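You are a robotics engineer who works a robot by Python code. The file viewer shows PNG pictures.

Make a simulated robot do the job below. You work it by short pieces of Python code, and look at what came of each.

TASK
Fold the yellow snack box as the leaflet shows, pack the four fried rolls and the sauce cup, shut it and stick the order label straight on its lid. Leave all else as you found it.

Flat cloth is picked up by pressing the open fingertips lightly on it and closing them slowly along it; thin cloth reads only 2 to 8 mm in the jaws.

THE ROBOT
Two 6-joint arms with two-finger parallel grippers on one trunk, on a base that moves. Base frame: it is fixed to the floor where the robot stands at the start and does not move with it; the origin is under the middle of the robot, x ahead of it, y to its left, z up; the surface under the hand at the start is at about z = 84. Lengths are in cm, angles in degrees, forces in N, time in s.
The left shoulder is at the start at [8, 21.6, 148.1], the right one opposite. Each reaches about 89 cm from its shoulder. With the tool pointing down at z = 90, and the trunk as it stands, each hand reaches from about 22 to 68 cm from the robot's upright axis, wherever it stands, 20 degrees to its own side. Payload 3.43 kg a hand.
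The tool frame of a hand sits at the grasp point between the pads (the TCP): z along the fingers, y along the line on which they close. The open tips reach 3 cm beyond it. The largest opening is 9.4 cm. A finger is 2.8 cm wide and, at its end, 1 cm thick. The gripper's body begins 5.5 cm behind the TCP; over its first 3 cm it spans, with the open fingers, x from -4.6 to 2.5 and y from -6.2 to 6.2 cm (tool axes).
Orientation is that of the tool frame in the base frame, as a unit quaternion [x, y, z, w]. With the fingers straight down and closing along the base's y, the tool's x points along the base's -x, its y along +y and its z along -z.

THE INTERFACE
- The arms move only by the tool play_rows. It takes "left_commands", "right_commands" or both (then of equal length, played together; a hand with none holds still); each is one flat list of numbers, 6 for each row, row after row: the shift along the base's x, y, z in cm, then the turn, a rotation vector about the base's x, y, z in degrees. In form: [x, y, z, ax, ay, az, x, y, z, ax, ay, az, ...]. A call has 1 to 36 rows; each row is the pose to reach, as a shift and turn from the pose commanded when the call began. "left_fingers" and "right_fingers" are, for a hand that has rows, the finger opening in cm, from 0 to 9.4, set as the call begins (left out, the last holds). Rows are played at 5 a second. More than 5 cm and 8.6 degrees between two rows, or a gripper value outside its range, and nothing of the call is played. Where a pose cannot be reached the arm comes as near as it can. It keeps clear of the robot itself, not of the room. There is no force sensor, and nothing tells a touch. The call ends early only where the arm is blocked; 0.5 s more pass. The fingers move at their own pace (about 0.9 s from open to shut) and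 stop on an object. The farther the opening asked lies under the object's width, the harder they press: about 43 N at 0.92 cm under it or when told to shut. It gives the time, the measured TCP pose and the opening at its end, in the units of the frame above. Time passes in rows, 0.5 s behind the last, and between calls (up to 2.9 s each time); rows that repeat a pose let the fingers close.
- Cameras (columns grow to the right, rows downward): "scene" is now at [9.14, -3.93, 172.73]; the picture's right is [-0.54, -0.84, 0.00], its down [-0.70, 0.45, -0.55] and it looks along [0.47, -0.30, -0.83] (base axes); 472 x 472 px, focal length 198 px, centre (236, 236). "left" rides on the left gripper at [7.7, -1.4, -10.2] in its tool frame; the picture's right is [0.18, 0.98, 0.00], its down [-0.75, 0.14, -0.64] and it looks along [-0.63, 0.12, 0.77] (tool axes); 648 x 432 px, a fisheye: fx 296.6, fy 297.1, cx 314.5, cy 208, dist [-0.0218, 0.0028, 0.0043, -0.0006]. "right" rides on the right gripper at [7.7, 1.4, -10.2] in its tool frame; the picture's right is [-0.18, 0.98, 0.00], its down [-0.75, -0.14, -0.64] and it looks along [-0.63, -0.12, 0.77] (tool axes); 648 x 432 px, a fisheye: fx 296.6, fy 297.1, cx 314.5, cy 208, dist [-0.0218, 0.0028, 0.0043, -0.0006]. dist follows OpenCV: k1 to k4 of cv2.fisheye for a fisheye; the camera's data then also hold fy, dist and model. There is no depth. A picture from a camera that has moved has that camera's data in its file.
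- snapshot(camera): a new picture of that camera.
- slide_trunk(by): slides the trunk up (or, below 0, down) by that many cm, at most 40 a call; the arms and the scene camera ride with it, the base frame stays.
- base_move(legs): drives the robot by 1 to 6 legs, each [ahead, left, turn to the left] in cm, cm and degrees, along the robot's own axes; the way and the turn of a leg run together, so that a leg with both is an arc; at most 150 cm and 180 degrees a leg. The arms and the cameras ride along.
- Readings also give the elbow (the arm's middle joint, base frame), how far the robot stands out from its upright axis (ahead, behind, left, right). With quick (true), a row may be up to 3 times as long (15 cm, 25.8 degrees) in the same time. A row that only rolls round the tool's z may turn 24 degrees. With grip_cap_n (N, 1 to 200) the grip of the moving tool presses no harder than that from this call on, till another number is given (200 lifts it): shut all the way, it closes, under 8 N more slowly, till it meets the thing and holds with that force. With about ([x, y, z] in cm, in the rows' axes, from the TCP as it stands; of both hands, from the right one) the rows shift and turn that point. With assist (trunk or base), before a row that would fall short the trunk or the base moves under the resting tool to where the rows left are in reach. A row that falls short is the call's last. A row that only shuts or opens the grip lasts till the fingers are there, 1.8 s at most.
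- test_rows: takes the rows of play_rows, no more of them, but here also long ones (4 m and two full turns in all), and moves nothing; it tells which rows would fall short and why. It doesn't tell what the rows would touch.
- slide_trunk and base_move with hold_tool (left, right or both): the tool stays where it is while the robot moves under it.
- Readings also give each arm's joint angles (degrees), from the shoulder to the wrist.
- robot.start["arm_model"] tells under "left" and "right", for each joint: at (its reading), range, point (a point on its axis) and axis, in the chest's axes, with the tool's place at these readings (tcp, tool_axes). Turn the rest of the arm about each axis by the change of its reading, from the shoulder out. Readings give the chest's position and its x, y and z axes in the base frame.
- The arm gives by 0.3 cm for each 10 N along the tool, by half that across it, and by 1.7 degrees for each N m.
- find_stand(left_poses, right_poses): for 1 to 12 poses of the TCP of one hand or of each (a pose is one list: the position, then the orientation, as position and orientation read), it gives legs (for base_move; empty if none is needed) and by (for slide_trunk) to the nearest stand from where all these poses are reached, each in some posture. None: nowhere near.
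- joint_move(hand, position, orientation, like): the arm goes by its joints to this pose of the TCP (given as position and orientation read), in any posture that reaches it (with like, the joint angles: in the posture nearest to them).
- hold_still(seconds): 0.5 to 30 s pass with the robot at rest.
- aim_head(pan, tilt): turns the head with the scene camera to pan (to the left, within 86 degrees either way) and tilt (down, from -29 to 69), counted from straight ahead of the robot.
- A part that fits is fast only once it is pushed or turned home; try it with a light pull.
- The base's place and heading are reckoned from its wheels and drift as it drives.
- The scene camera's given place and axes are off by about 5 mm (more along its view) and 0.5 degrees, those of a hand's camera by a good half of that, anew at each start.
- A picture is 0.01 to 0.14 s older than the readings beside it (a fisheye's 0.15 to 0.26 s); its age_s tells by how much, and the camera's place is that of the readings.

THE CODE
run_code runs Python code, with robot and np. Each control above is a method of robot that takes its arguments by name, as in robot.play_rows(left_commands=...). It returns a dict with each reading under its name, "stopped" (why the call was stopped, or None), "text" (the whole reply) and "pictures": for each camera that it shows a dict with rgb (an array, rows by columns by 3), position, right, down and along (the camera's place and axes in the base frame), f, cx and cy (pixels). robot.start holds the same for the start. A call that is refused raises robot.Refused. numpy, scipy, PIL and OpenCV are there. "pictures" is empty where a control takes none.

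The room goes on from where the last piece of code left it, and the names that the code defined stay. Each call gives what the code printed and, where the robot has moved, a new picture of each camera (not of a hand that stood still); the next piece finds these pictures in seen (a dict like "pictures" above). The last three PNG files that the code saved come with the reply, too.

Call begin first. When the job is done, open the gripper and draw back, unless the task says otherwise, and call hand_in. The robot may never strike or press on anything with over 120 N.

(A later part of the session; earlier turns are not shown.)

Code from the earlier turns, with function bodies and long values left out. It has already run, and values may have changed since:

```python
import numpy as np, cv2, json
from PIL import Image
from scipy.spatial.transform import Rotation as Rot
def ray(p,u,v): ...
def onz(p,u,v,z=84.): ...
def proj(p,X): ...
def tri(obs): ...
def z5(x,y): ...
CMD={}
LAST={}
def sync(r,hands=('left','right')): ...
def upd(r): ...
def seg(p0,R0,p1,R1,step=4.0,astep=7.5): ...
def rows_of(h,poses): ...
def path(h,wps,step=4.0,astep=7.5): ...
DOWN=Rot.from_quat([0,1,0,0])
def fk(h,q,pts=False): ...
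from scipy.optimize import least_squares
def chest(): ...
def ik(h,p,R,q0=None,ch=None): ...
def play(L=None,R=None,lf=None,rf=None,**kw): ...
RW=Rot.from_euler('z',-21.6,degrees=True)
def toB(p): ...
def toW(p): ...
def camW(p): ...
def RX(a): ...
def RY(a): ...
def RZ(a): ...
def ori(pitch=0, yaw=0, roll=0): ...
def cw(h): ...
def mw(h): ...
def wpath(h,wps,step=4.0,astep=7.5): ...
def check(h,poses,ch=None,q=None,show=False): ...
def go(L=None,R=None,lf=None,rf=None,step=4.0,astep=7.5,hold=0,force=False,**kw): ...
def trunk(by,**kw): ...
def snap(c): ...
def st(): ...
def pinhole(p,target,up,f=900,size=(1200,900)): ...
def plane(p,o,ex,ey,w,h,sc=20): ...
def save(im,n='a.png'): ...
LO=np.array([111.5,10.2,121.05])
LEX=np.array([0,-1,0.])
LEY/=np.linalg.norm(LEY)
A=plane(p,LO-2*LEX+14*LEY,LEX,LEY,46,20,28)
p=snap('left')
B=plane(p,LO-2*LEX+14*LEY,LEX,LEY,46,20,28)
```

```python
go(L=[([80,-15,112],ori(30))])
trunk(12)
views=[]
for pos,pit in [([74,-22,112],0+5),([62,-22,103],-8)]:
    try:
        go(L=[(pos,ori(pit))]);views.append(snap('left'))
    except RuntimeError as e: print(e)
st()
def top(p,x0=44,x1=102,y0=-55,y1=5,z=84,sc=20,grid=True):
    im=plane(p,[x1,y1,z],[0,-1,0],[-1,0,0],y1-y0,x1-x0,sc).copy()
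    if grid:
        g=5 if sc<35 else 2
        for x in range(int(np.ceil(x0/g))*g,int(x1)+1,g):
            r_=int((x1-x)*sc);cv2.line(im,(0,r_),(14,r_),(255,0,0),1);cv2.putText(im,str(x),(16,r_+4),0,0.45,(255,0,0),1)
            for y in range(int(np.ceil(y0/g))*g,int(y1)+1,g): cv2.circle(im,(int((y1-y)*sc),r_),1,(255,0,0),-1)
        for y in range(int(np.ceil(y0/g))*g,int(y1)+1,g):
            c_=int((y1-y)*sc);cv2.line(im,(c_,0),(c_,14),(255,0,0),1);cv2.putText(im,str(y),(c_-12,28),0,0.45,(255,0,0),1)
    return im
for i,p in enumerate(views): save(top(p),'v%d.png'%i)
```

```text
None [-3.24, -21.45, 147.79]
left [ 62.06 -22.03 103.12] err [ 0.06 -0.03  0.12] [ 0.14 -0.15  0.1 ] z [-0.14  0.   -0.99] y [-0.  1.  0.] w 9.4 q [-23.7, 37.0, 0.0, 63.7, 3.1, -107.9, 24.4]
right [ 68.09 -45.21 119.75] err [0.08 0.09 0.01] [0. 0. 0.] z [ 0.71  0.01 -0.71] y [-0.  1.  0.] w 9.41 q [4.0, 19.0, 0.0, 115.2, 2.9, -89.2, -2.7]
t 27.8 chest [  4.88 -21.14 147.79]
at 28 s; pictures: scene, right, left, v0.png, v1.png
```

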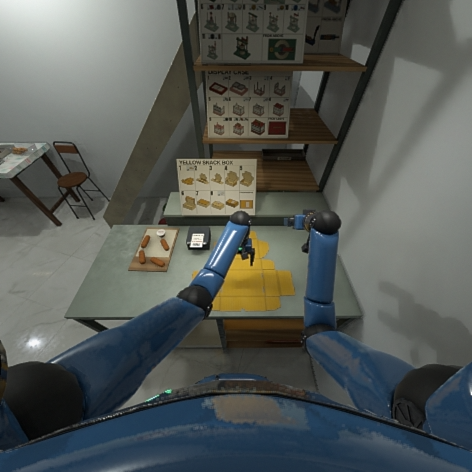

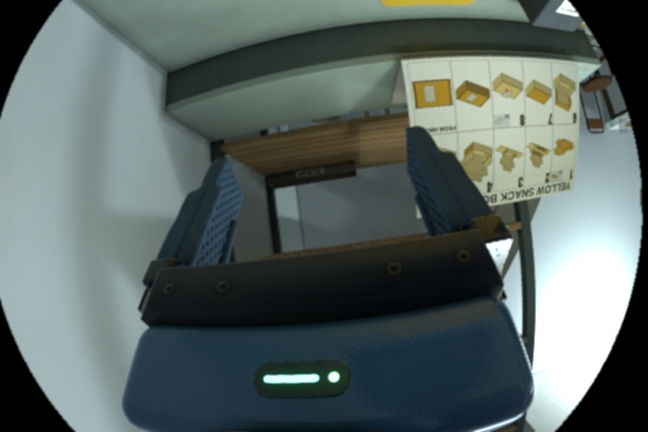

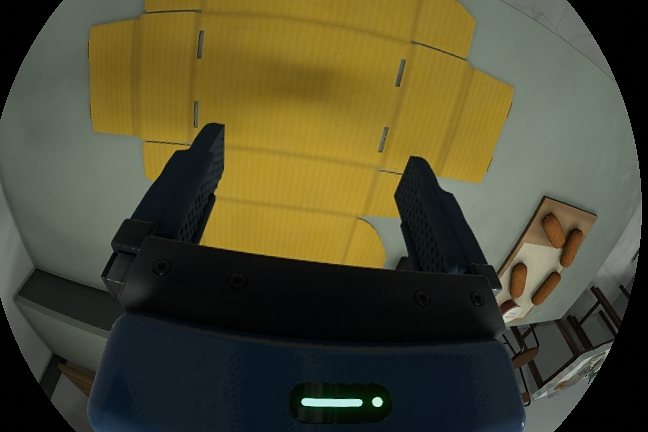

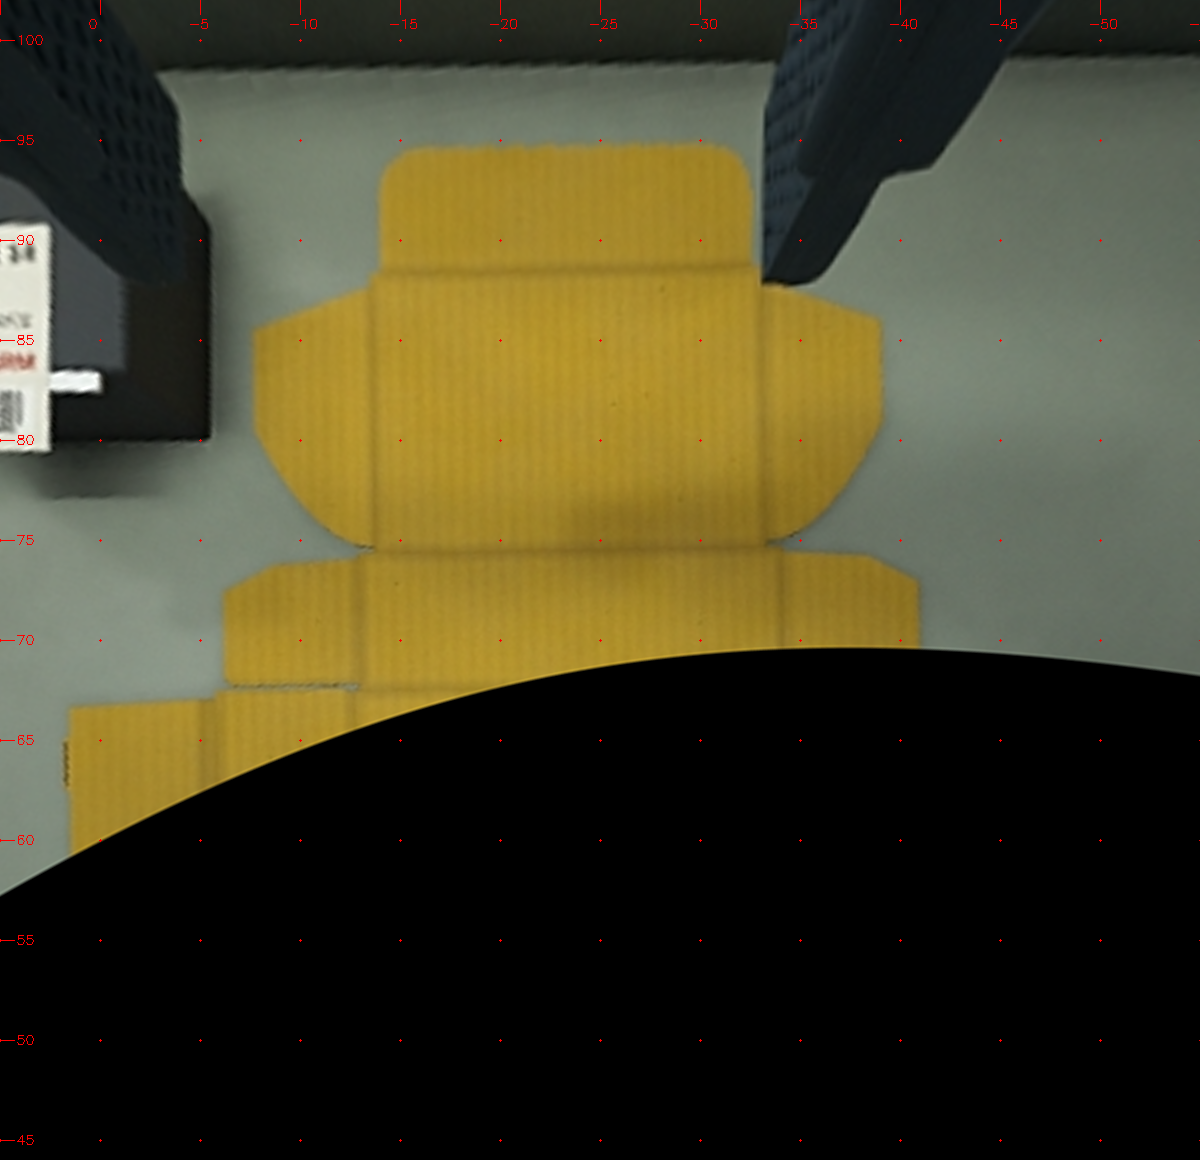

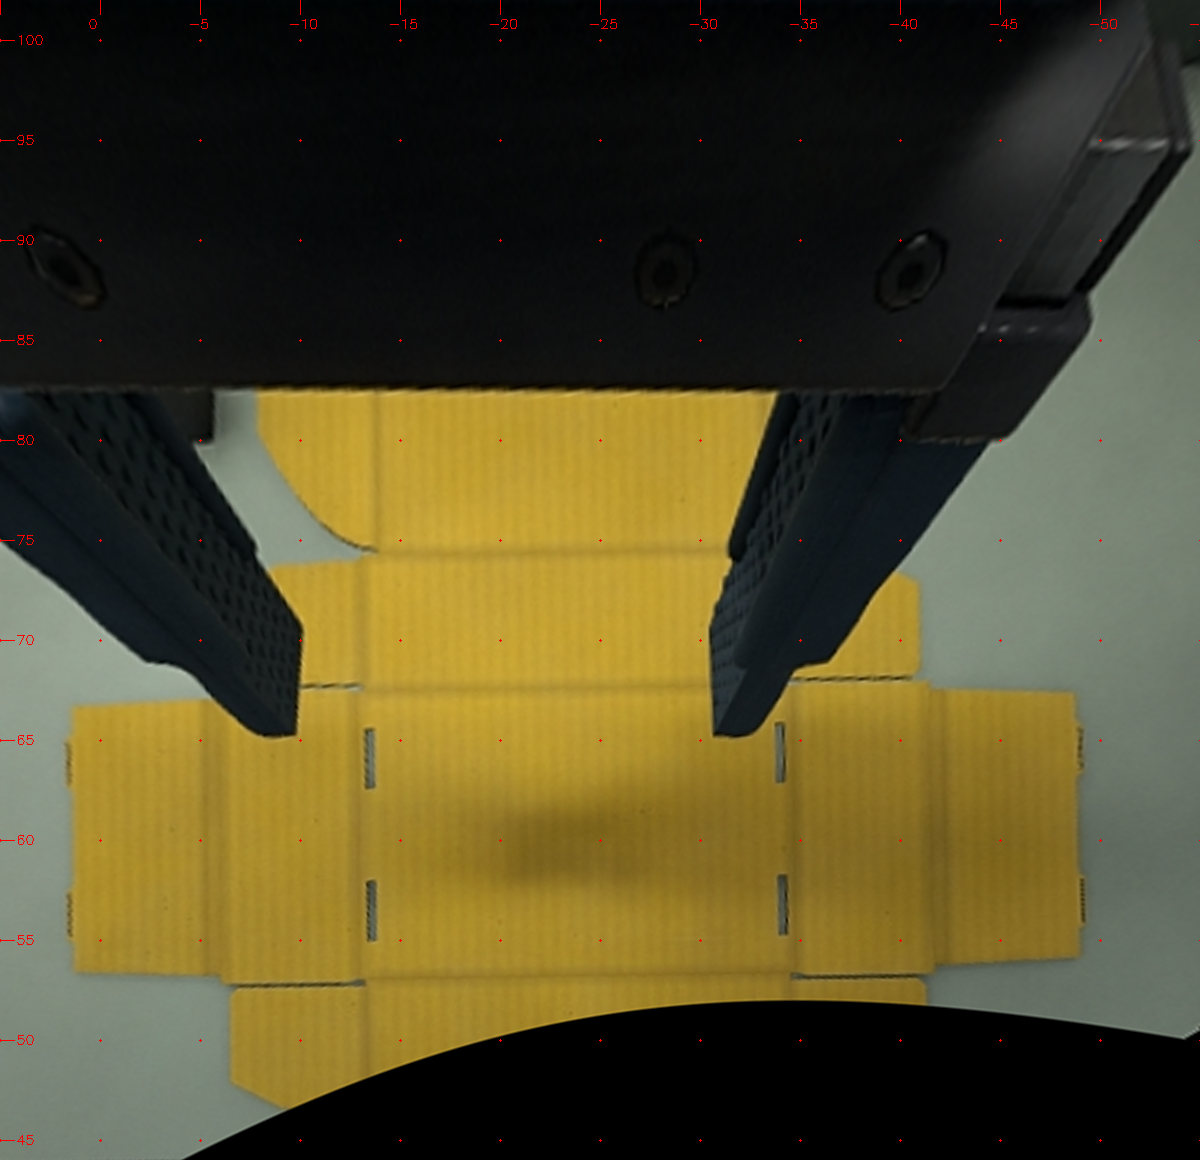

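```python
go(L=[([50,-20,98],ori(-10))]);pA=snap('left')
save(top(pA,x0=40,x1=66,y0=-48,y1=0,sc=26),'a.png')
for pos,pit in [([54,-12,92],45),([54,-12,91],55),([58,-12,91],50)]:
    print(ik('left',toB(pos),RW*ori(pit)))
print(robot.test_rows(left_commands=rows_of('left',wpath('left',[([56,-10,94],ori(20)),([56,-8,91],ori(50))])))['text'])
```

```text
(array([-25.18,  -9.1 ,   0.  ,  96.85, -23.67, -48.07,  34.57]), np.float64(7.622380003746006e-13))
(array([-27.2 , -11.02,   0.  ,  91.74, -39.69, -35.63,  50.3 ]), np.float64(1.4272812261222835e-07))
(array([-23.07,  -4.39,   0.  ,  87.99, -28.  , -39.37,  37.52]), np.float64(3.300751338719537e-10))
every row is in reach
at 29 s; pictures: scene, left, a.png
```

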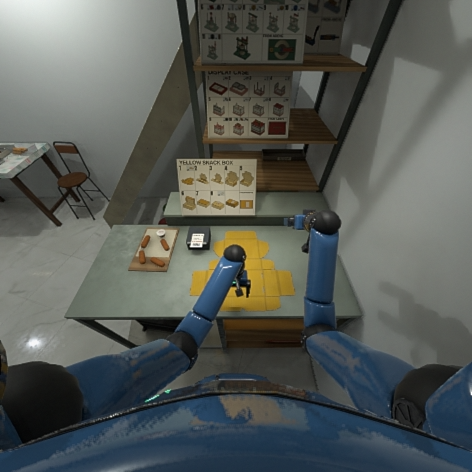

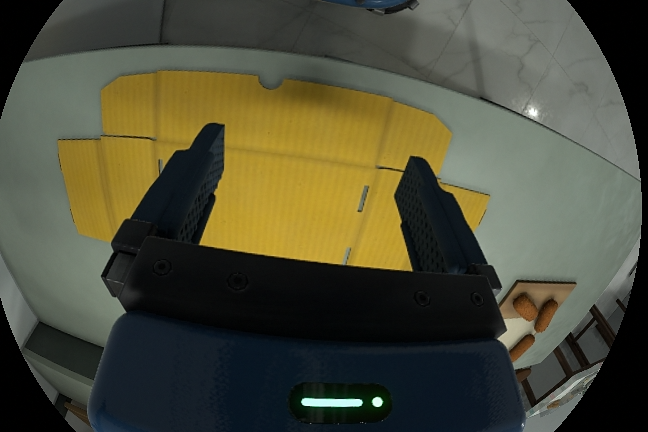

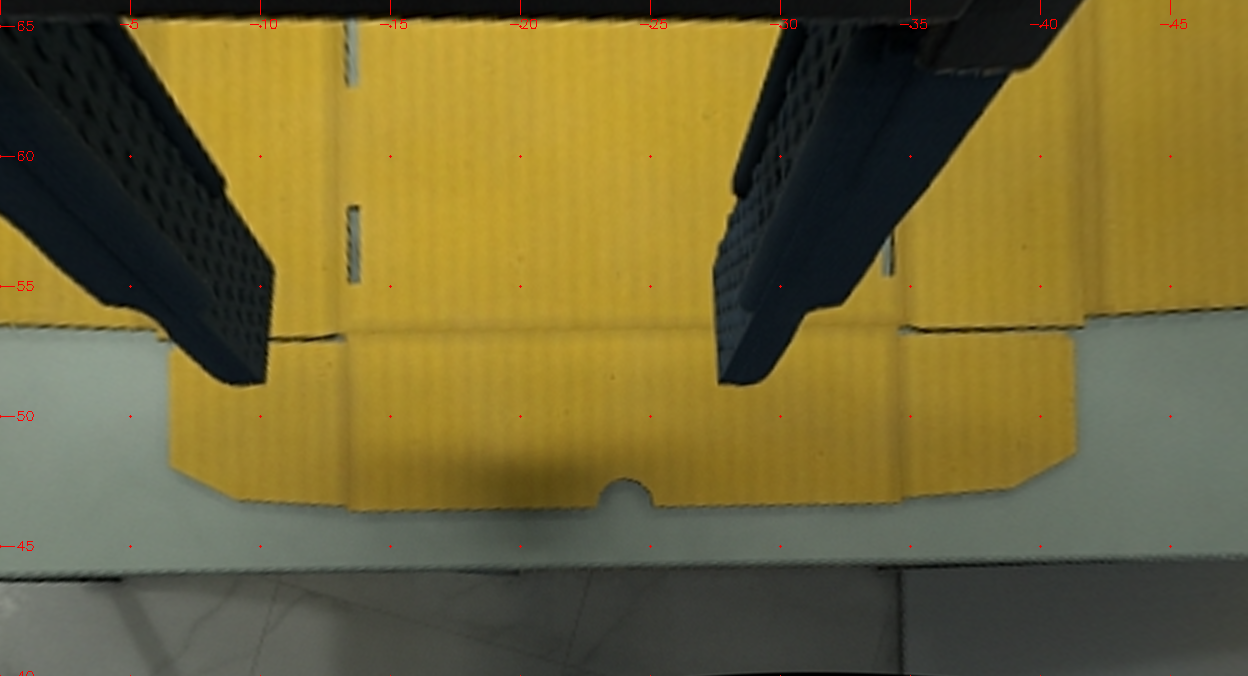

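```python
RW=Rot.from_euler('z',-20.7,degrees=True)
go(L=[([50,-12,94],ori(20)),([50,-12,89],ori(52))])
p=snap('left');st()
save(pinhole(p,[54,-16,84],[0,0,1],f=800,size=(1400,500)),'a.png')
```

```text
left [ 50.13 -12.1   89.01] err [ 0.13 -0.1   0.01] [ 0.25  0.06 -0.07] z [ 0.79  0.   -0.62] y [0. 1. 0.] w 9.4 q [-29.8, -14.9, 0.0, 92.9, -41.0, -37.6, 54.2]
right [ 67.35 -46.27 119.77] err [0.06 0.09 0.03] [ 0.04  0.01 -0.1 ] z [ 0.71 -0.01 -0.71] y [0.01 1.   0.  ] w 9.41 q [4.0, 19.0, 0.0, 115.2, 2.9, -89.2, -2.7]
t 31.6 chest [  4.52 -21.21 147.79]
at 32 s; pictures: scene, left, a.png
```

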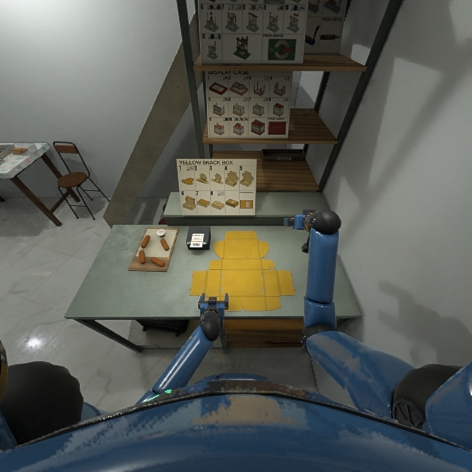

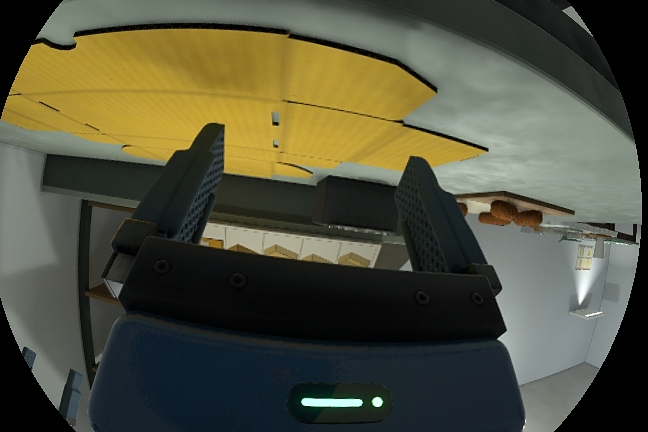

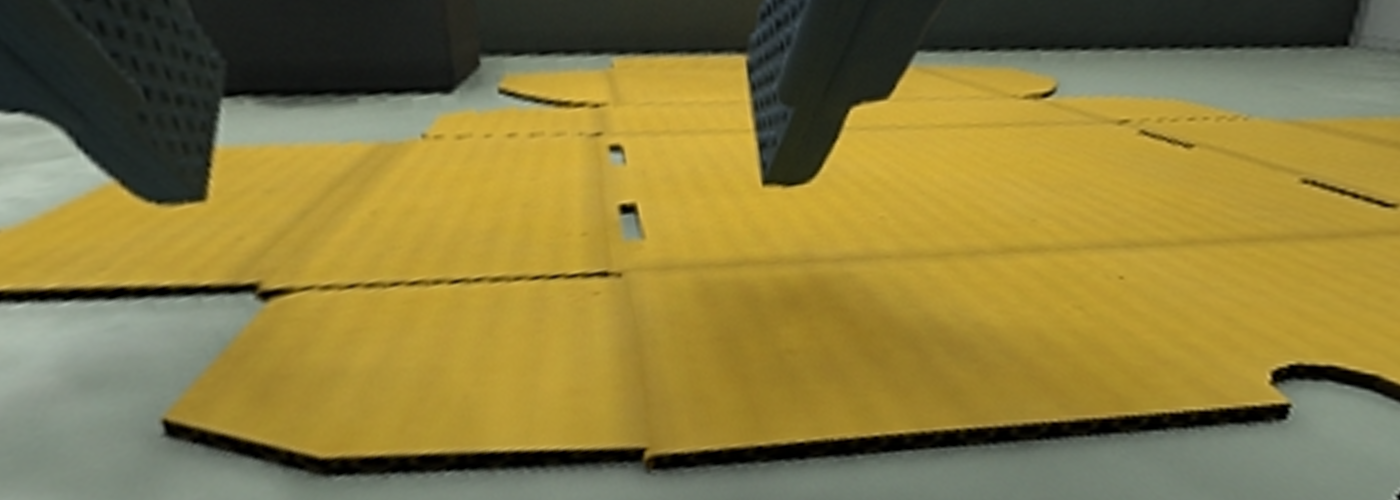

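```python
def reW(p,old=-21.6):
    q=dict(p);Rr=RW.inv()*RZ(old)
    for k in('position','right','down','along'): q[k]=Rr.apply(p[k])
    return q
def topcam(x0,x1,y0,y1,sc,z=84): return lambda c,r_:np.array([x1-r_/sc,y1-c/sc,z])
ph=pinhole(p,[54,-16,84],[0,0,1],f=800,size=(1400,500))
pAn=reW(pA);tc=topcam(40,66,-48,0,26)
for a,b in [((165,421),(169,466)),((320,457),(237,500)),((1288,404),(596,507)),((645,448),(347,506))]:
    uv=proj(pA,tc(*b))[0]
    print(tri([(ph,*a),(pAn,*uv)]))
go(L=[([52,-12,98],ori(30)),([56,-10,108],ori(40,-80))],R=[([62,-42,108],ori(20)),([58,-32,103],ori(0))])
p=snap('left');st()
save(pinhole(p,mw('right')[0]+[0,0,5],[0,0,1],f=900,size=(1100,1000)),'a.png')
```

```text
(array([48.04, -7.39, 83.76]), [array([-20.2,  -4.5]), array([-2.4, -0.3])])
(array([46.65, -9.92, 83.79]), [array([-12.8,  -3.4]), array([-1.6, -0.4])])
(array([ 46.25, -23.61,  83.58]), [array([8. , 2.3]), array([0.6, 0.9])])
(array([ 46.33, -14.06,  83.72]), [array([-5.2, -2. ]), array([-0.7, -0.4])])
left [ 56.   -10.01 107.99] err [ 0.   -0.01 -0.01] [-0.35 -0.21 -0.06] z [ 0.11 -0.64 -0.76] y [0.98 0.17 0.  ] w 9.4 q [4.5, 11.3, 0.0, 104.8, 41.9, -105.8, -68.3]
right [ 57.99 -31.73 103.02] err [-0.01  0.27  0.02] [ 0.02 -0.11 -0.15] z [ 0.  0. -1.] y [0. 1. 0.] w 9.41 q [-14.4, 20.4, 0.0, 91.3, 0.0, -111.6, 14.0]
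t 35.3 chest [  4.55 -21.19 147.79]
at 35 s; pictures: scene, right, left, a.png
```

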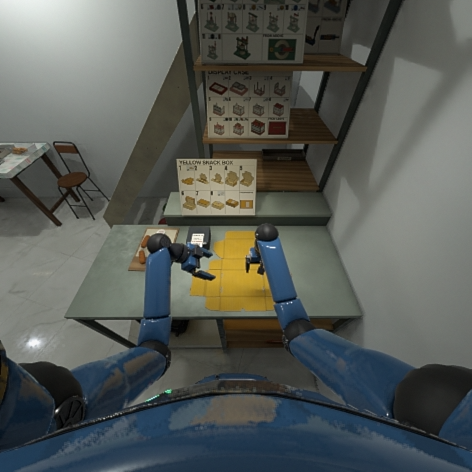

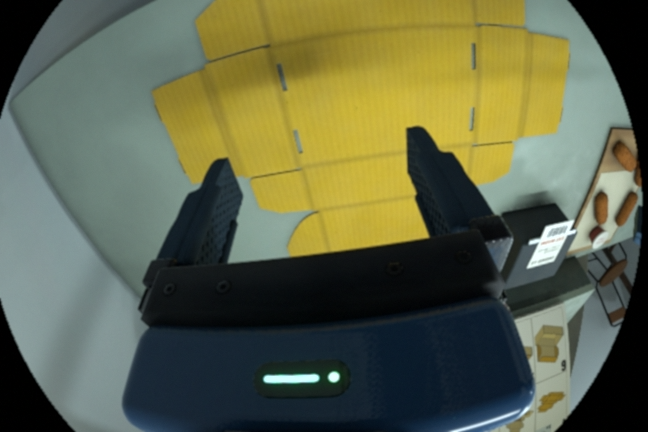

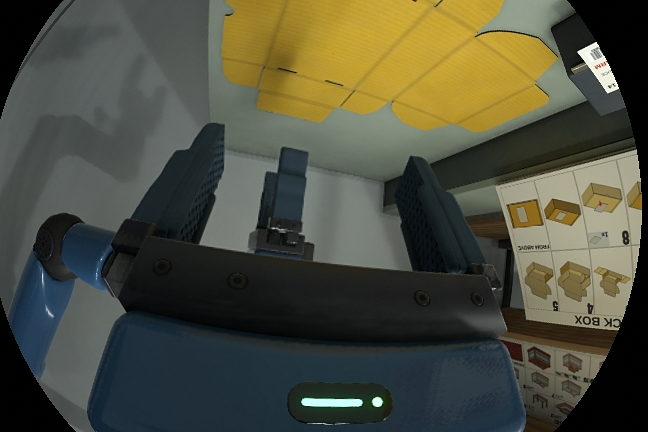

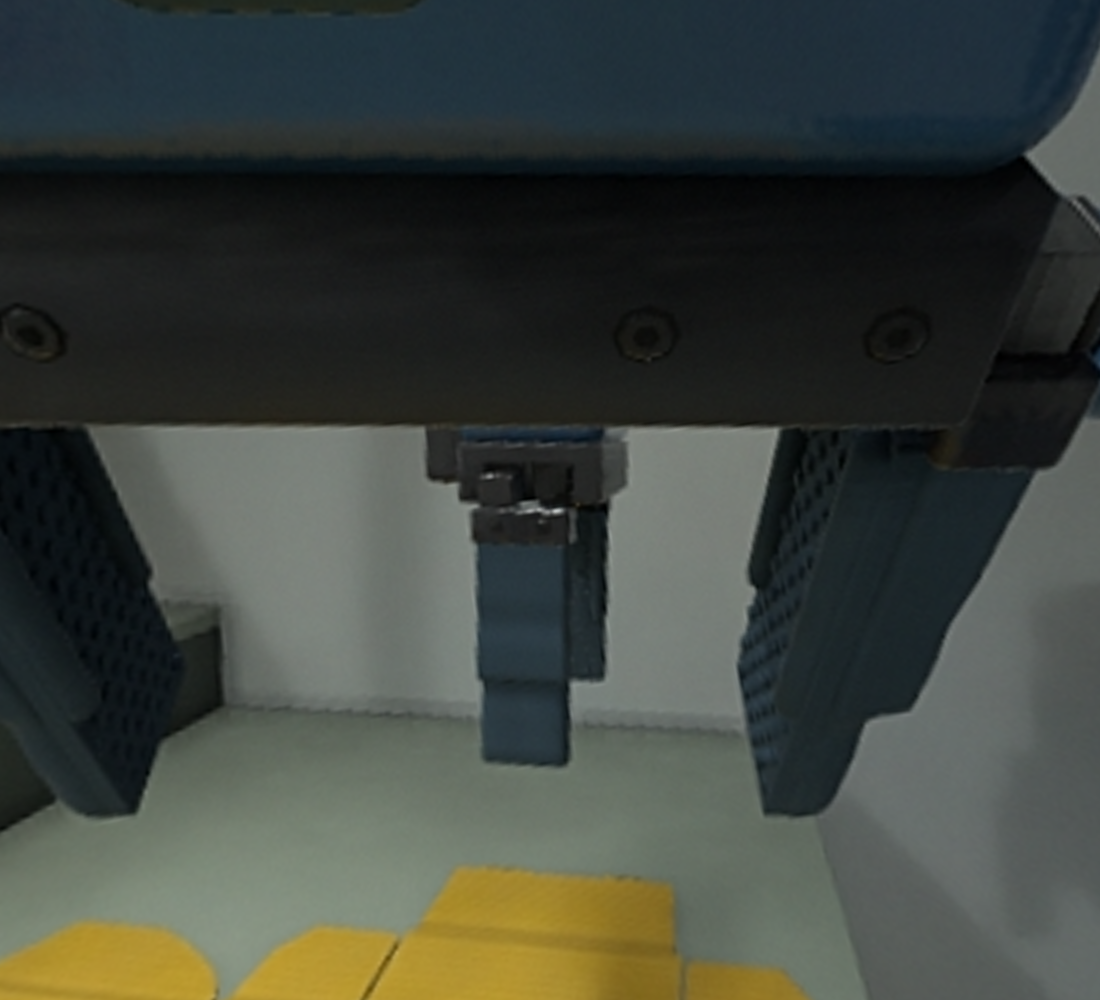

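```python
go(L=[([56,-10,104],ori(62,-80))],R=[([58,-32,102],ori(0,0))])
p=snap('left')
A=plane(p,[58+14,-32,102+22],[-1,0,0],[0,0,-1],30,28,22)
go(R=[([58,-32,102],ori(0,90))])
p=snap('left');st()
B=plane(p,[58+14,-32,102+22],[-1,0,0],[0,0,-1],30,28,22)
save(np.hstack([A,B]),'a.png')
go(R=[([58,-32,102],ori(0,90))],rf=0,hold=5)
go(L=[([56,-15,103],ori(55,-80))])
p=snap('left')
B=plane(p,[58+8,-32+1.4,102+10],[-1,0,0],[0,0,-1],16,15,60).copy()
for i in range(16):
    for j in range(15): cv2.circle(B,(i*60,j*60),2,(255,0,0),-1)
save(B,'b.png')
```

```text
left [ 55.92 -10.02 104.18] err [-0.08 -0.02  0.18] [-0.02 -0.14  0.08] z [ 0.16 -0.87 -0.47] y [0.98 0.18 0.  ] w 9.4 q [11.4, 8.0, 0.0, 90.9, 62.5, -94.6, -82.6]
right [ 58.06 -32.01 102.14] err [ 0.06 -0.01  0.14] [ 0.19 -0.13 -0.17] z [ 0.  0. -1.] y [-1.  0. -0.] w 9.41 q [-13.9, 20.3, 0.0, 89.7, 0.3, -109.8, -76.7]
t 39.1 chest [  4.52 -21.2  147.79]
at 43 s; pictures: scene, right, left, a.png, b.png
```

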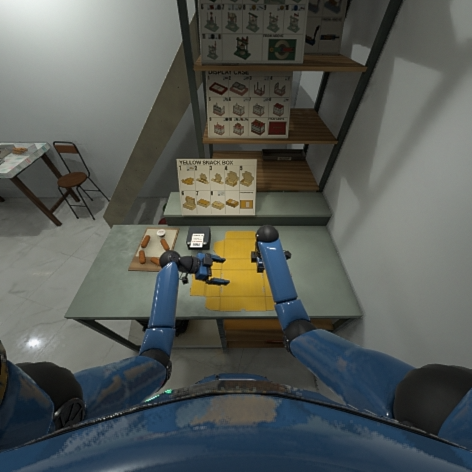

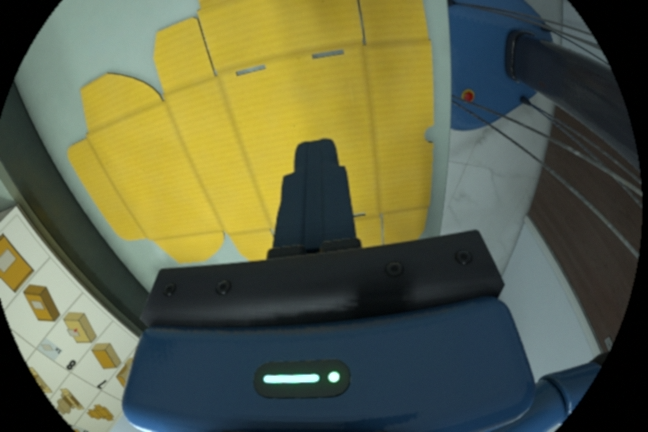

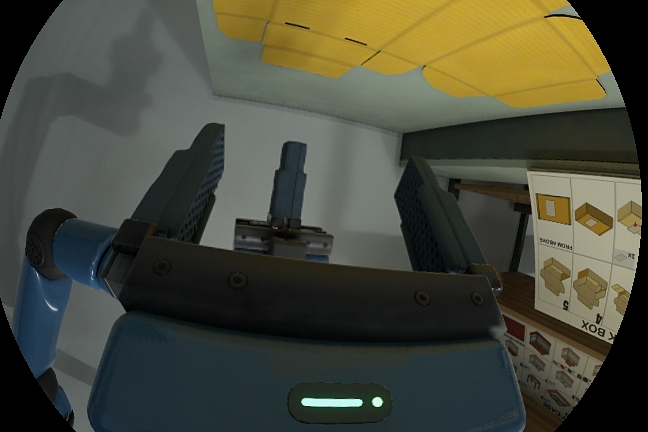

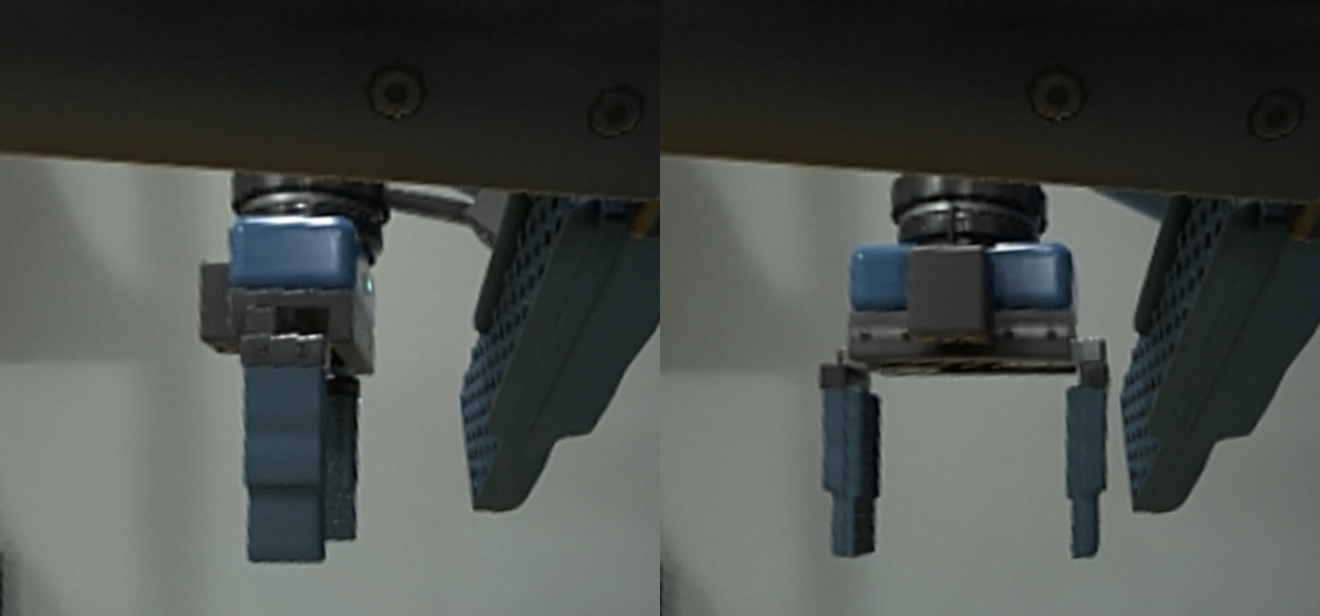

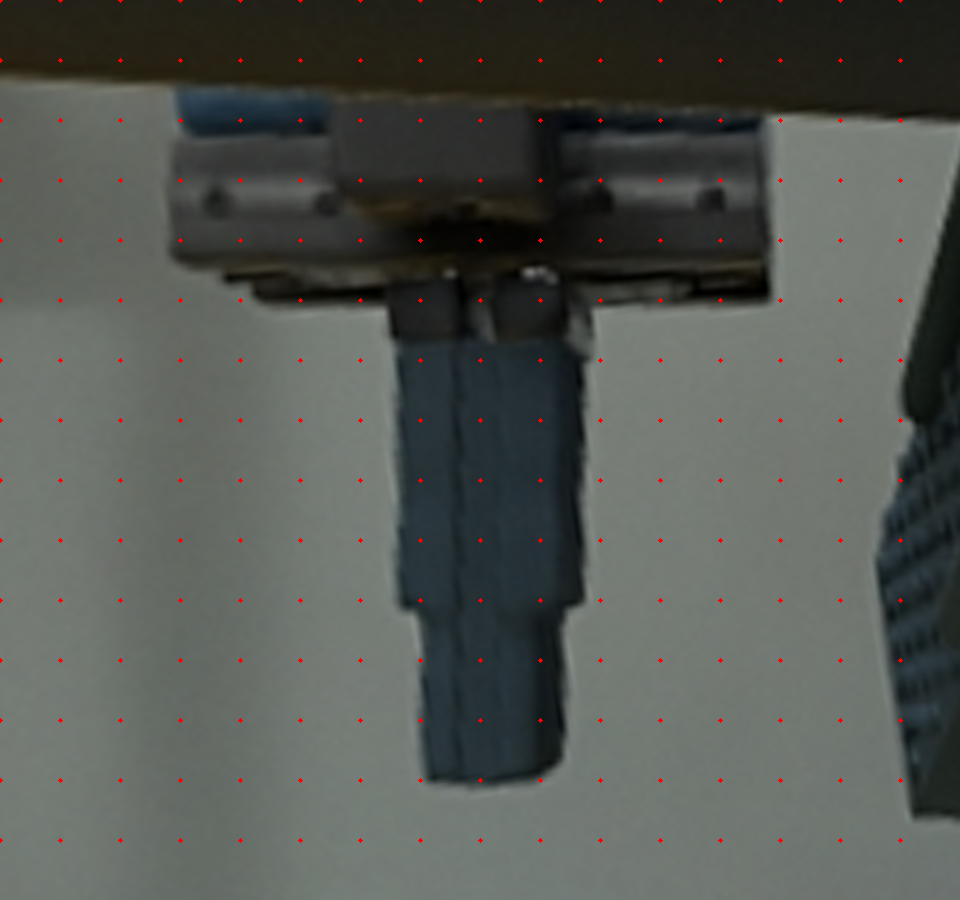

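```python
go(L=[([50,-8,98],ori(20,-30)),([46,-10,95],ori(0,0))],R=[([61,-30.5,92],ori(0,0)),([61,-30.5,87.6],None)],lf=0)
def probe(h,z0,z1,dz=0.1,lim=0.2):
    p,R=cw(h);out=[]
    for z in np.arange(z0,z1-1e-6,-dz):
        go(**{h[0].upper():[([p[0],p[1],z],R)]})
        m=mw(h)[0];out.append((round(z,2),round(m[2],2)));
        if len(out)>1 and (m[2]-z)-(out[0][1]-out[0][0])>lim:break
    print([(float(a),float(b)) for a,b in out])
probe('right',87.5,86.2,0.1,0.25)
st()
```

```text
[(87.5, 87.41), (87.4, 87.47), (87.3, 87.4), (87.2, 87.36), (87.1, 87.33)]
left [45.91 -9.99 95.12] err [-0.09  0.01  0.12] [-0.16 -0.38 -0.03] z [ 0.01 -0.   -1.  ] y [ 0.  1. -0.] w 0.0 q [-16.7, -1.3, 0.0, 105.3, 0.0, -103.7, 17.4]
right [ 61.14 -30.44  87.33] err [0.14 0.06 0.23] [0.11 0.02 0.08] z [-0.  0. -1.] y [-0.  1.  0.] w 0.0 q [-14.9, 27.2, 0.0, 52.2, 0.1, -79.4, 14.1]
t 47.9 chest [  4.47 -21.14 147.87]
at 48 s; pictures: scene, right, left
```

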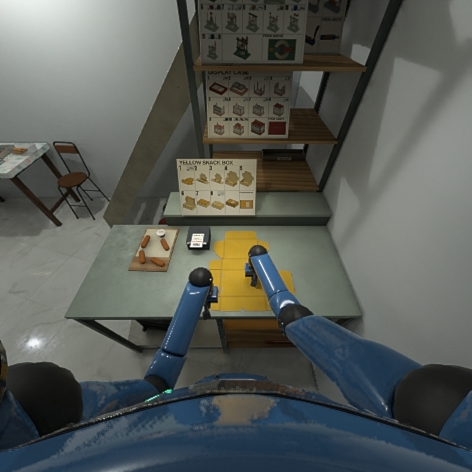

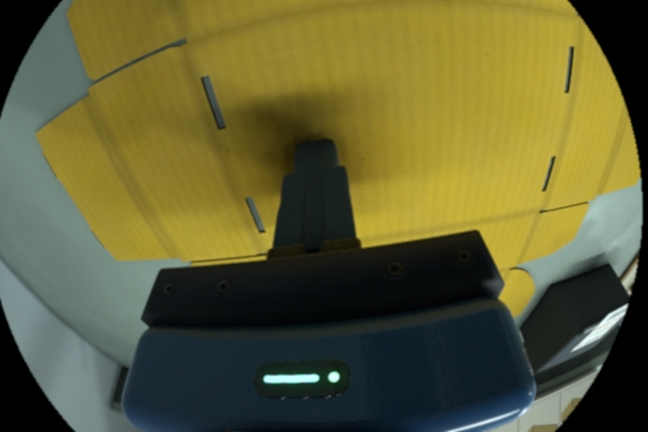

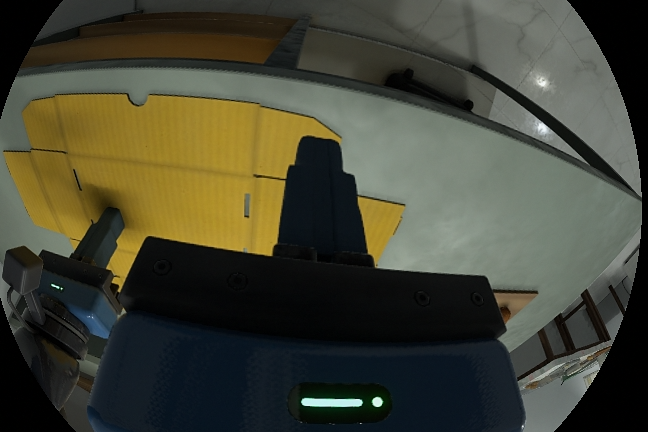

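```python
go(R=[([61,-30.5,88.2],None)])
probe('right',87.9,86.5,0.15,0.5)
go(R=[([61,-30.5,88.2],None)],L=[([48,0,92],None),([48,0,88.2],None)])
probe('left',87.9,86.3,0.15,0.5)
st()
go(L=[([48,0,89],None)])
```

```text
[(87.9, 87.9), (87.75, 87.76), (87.6, 87.56), (87.45, 87.38), (87.3, 87.31), (87.15, 87.29), (87.0, 87.29), (86.85, 87.28), (86.7, 87.28)]
[(87.9, 88.2), (87.75, 87.87), (87.6, 87.73), (87.45, 87.59), (87.3, 87.5), (87.15, 87.21), (87.0, 87.08), (86.85, 87.01), (86.7, 87.01), (86.55, 87.0), (86.4, 87.0)]
left [47.93 -0.13 87.  ] err [-0.07 -0.13  0.6 ] [ 0.02 -0.11 -0.03] z [ 0.  0. -1.] y [0. 1. 0.] w 0.0 q [0.2, -0.3, 0.0, 89.5, 0.0, -89.1, 0.5]
right [ 60.92 -30.38  88.34] err [-0.08  0.12  0.14] [ 0.11  0.02 -0.03] z [-0.  0. -1.] y [0. 1. 0.] w 0.0 q [-15.0, 26.5, 0.0, 54.9, 0.1, -81.5, 14.2]
t 60.0 chest [  4.42 -21.25 147.91]
at 61 s; pictures: scene, right, left
```

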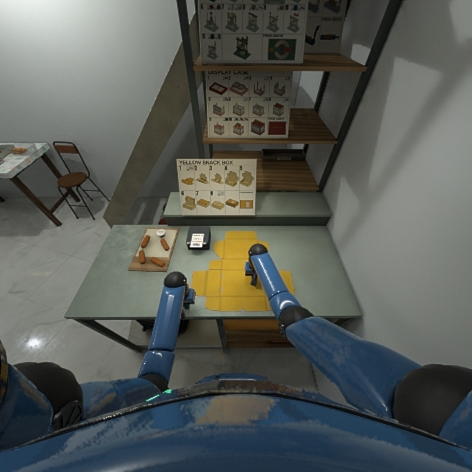

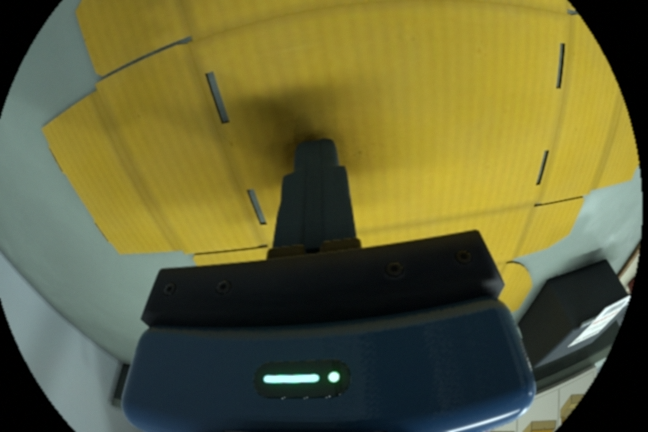

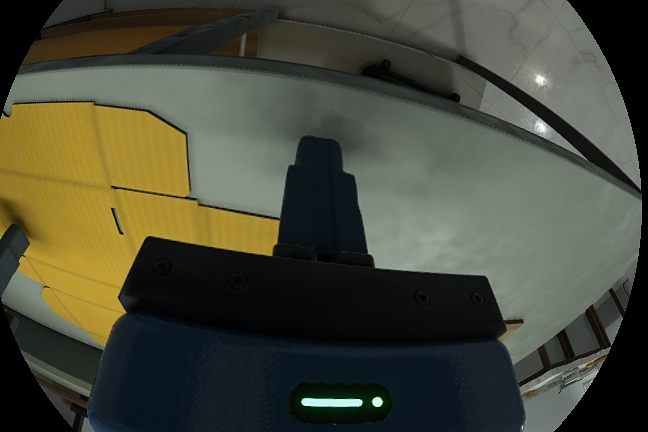

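```python
def rawsnap(c):
    r=robot.snapshot(camera=c);upd(r);return camW(r['pictures'][c])
CV={'left':[],'right':[]}
go(R=[([58,-40,98],ori(0)),([55,-58,102],ori(10))],L=[([48,0,95],None)])
for pos,o in [([52,-20,99],ori(-5)),([66,-22,104],ori(5)),([60,-15,100],ori(10,-80)),([55,-25,92],ori(30,0)),([58,-30,100],ori(0,70)),([52,-14,93],ori(30,-45))]:
    go(L=[(pos,o)],hold=2);CV['left'].append(rawsnap('left'))
go(L=[([50,5,100],ori(10))])
for pos,o in [([52,-28,99],ori(-5)),([66,-26,104],ori(5)),([60,-34,100],ori(10,80)),([55,-25,92],ori(30,0)),([58,-22,100],ori(0,-70)),([52,-36,93],ori(30,45))]:
    go(R=[(pos,o)],hold=2);CV['right'].append(rawsnap('right'))
go(R=[([55,-40,98],ori(0))])
save(np.vstack([np.hstack([cv2.resize(p['rgb'],(432,288)) for p in CV[h][i:i+3]]) for h in CV for i in (0,3)]))
```

```text
at 98 s; pictures: scene, right, left, a.png
```

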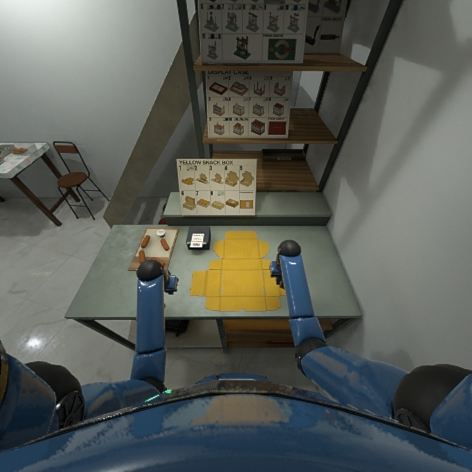

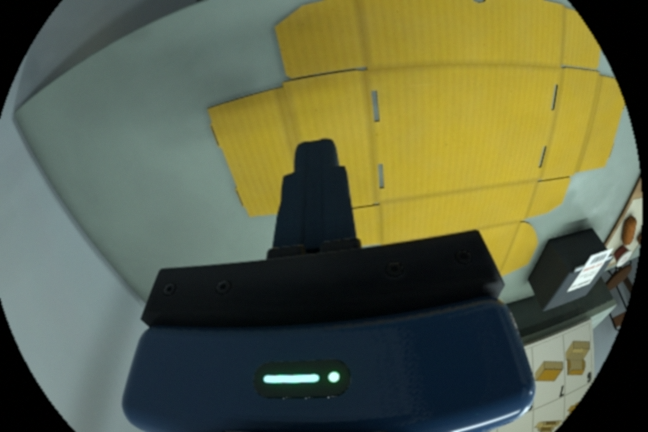

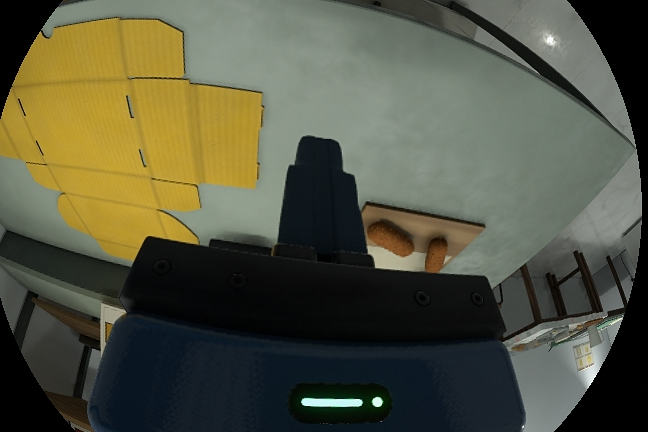

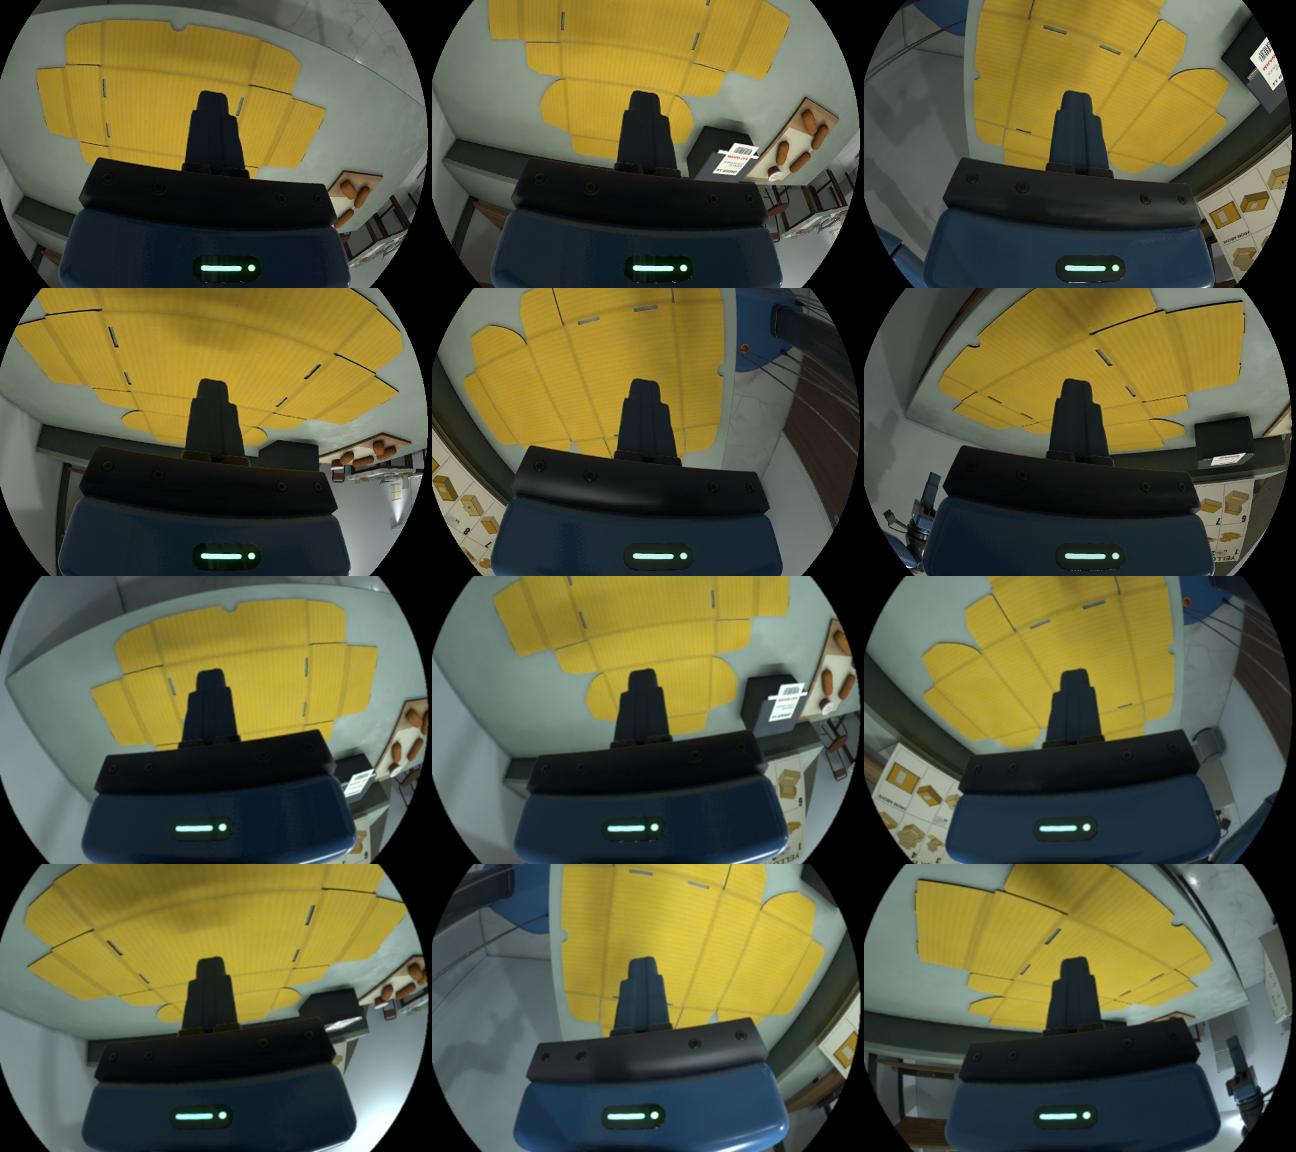

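```python
from scipy.spatial import cKDTree
def ymask(im):
    f=im.astype(float);y=(f[...,0]+f[...,1])/2-f[...,2]
    return (y>45)&(f[...,1]>0.68*f[...,0])
def camrays(p,uv):
    x=(uv[:,0]-p['cx'])/p['f'];y=(uv[:,1]-p['cy'])/p['fy'];rd=np.hypot(x,y);k=p['dist'];th=rd.copy()
    for i in range(10): th-= (th*(1+k[0]*th**2+k[1]*th**4+k[2]*th**6+k[3]*th**8)-rd)/(1+3*k[0]*th**2+5*k[1]*th**4+7*k[2]*th**6+9*k[3]*th**8)
    return np.stack([np.sin(th)*x/rd,np.sin(th)*y/rd,np.cos(th)],-1)
def outline(p):
    im=cv2.resize(p['rgb'],None,fx=3,fy=3,interpolation=cv2.INTER_CUBIC)
    m=ymask(im).astype(np.uint8);m=cv2.morphologyEx(m,cv2.MORPH_CLOSE,np.ones((15,15)))
    cs,_=cv2.findContours(m,cv2.RETR_EXTERNAL,cv2.CHAIN_APPROX_NONE)
    c=np.vstack([x[:,0] for x in cs if cv2.contourArea(x)>15000])[::6]
    dark=cv2.morphologyEx((im.max(-1)<75).astype(np.uint8),cv2.MORPH_OPEN,np.ones((21,21)));dark=cv2.dilate(dark,np.ones((25,25)))
    ok=(dark[c[:,1],c[:,0]]==0)&(c[:,1]>9)
    uv=(c[ok]+0.5)/3-0.5
    ok=~((uv[:,0]>270)&(uv[:,0]<375)&(uv[:,1]>128))&(uv[:,1]<230)
    return uv[ok]
def corr(p,x):
    q=dict(p);M=np.stack([p['right'],p['down'],p['along']],1)
    M2=M@Rot.from_rotvec(np.radians(x[3:6])).as_matrix()
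    q['position']=np.array(p['position'])+M@x[:3];q['right'],q['down'],q['along']=M2.T
    return q
data=[(hi,p,camrays(p,outline(p))) for hi,h in enumerate(CV) for p in CV[h]]
def pts(x):
    out=[]
    for hi,p,d in data:
        q=corr(p,x[6*hi:6*hi+6]);M=np.stack([q['right'],q['down'],q['along']],1);w=d@M.T
        t=(84.22-q['position'][2])/w[:,2];X=q['position']+w*t[:,None]
        out.append((X[:,:2],t/np.abs(w[:,2])))
    return out
x=np.zeros(12)
for it in range(8):
    O=pts(x);pairs=[]
    for i in range(12):
        for j in range(12):
            if i==j: continue
            T=cKDTree(O[j][0]);dd,ii=T.query(O[i][0],k=7)
            ok=(dd[:,0]<(1.0 if it<4 else .5))&(dd[:,-1]<2)&(O[i][1]<90)
            nb=O[j][0][ii[ok]];nb=nb-nb.mean(1,keepdims=True)
            if ok.sum()==0: continue
            ev,V=np.linalg.eigh(np.einsum('nki,nkj->nij',nb,nb))
            pairs.append((i,j,np.where(ok)[0],ii[ok,0],V[:,:,0]))
    def res(x):
        O=pts(x)
        return np.concatenate([((O[i][0][a]-O[j][0][b])*n).sum(1)/np.hypot(O[i][1][a],O[j][1][b])*40 for i,j,a,b,n in pairs]+[x*0.5])
    o=least_squares(res,x,loss='soft_l1',f_scale=0.1);x=o.x
    print(it,x,np.median(np.abs(o.fun)),np.median(np.abs(res(np.zeros(12)))))
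CAL={'left':x[:6],'right':x[6:],'scene':np.zeros(6)}
def snap(c): return corr(rawsnap(c),CAL[c])
def cur(c): return corr(camW(seen[c]),CAL[c])
im=np.full((1160,1200,3),255,np.uint8)
for k,(X,t) in enumerate(pts(x)):
    for a,b in X[t<90]: cv2.circle(im,(int((5-b)*20),int((102-a)*20)),1,(255,0,0) if k<6 else (0,0,255),-1)
save(im,'a.png')
save(top(corr(CV['left'][1],CAL['left']),z=84.22),'b.png');save(top(corr(CV['left'][0],CAL['left']),z=84.22),'c.png')
```

```text
0 [ 0.05  0.02  0.3  -0.22 -0.34 -0.11 -0.27  0.14 -0.63  0.4  -0.01 -0.04] 0.08781237735846734 0.17658637802912158
1 [ 0.04  0.02  0.32 -0.25 -0.34 -0.12 -0.28  0.2  -0.64  0.55 -0.01 -0.11] 0.08033376611590234 0.1948238535782343
2 [ 0.03  0.01  0.32 -0.25 -0.34 -0.12 -0.27  0.21 -0.63  0.59 -0.03 -0.13] 0.07976361488617445 0.1963297191145122
3 [ 0.03  0.01  0.32 -0.25 -0.34 -0.12 -0.27  0.21 -0.63  0.6  -0.03 -0.13] 0.07966706021269755 0.19635738172047534
4 [ 0.05  0.01  0.32 -0.26 -0.37 -0.13 -0.26  0.22 -0.63  0.63 -0.04 -0.13] 0.0756158584780324 0.19928416667016308
5 [ 0.05  0.01  0.32 -0.26 -0.37 -0.13 -0.26  0.22 -0.63  0.64 -0.04 -0.13] 0.0755082725391317 0.1995893149479316
6 [ 0.05  0.    0.32 -0.26 -0.37 -0.14 -0.26  0.23 -0.63  0.64 -0.04 -0.13] 0.07545246951054656 0.19993358998138294
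7 [ 0.05  0.    0.32 -0.26 -0.37 -0.14 -0.26  0.23 -0.63  0.64 -0.04 -0.13] 0.07547903247625354 0.1999362591318132
at 98 s; pictures: a.png, b.png, c.png
```

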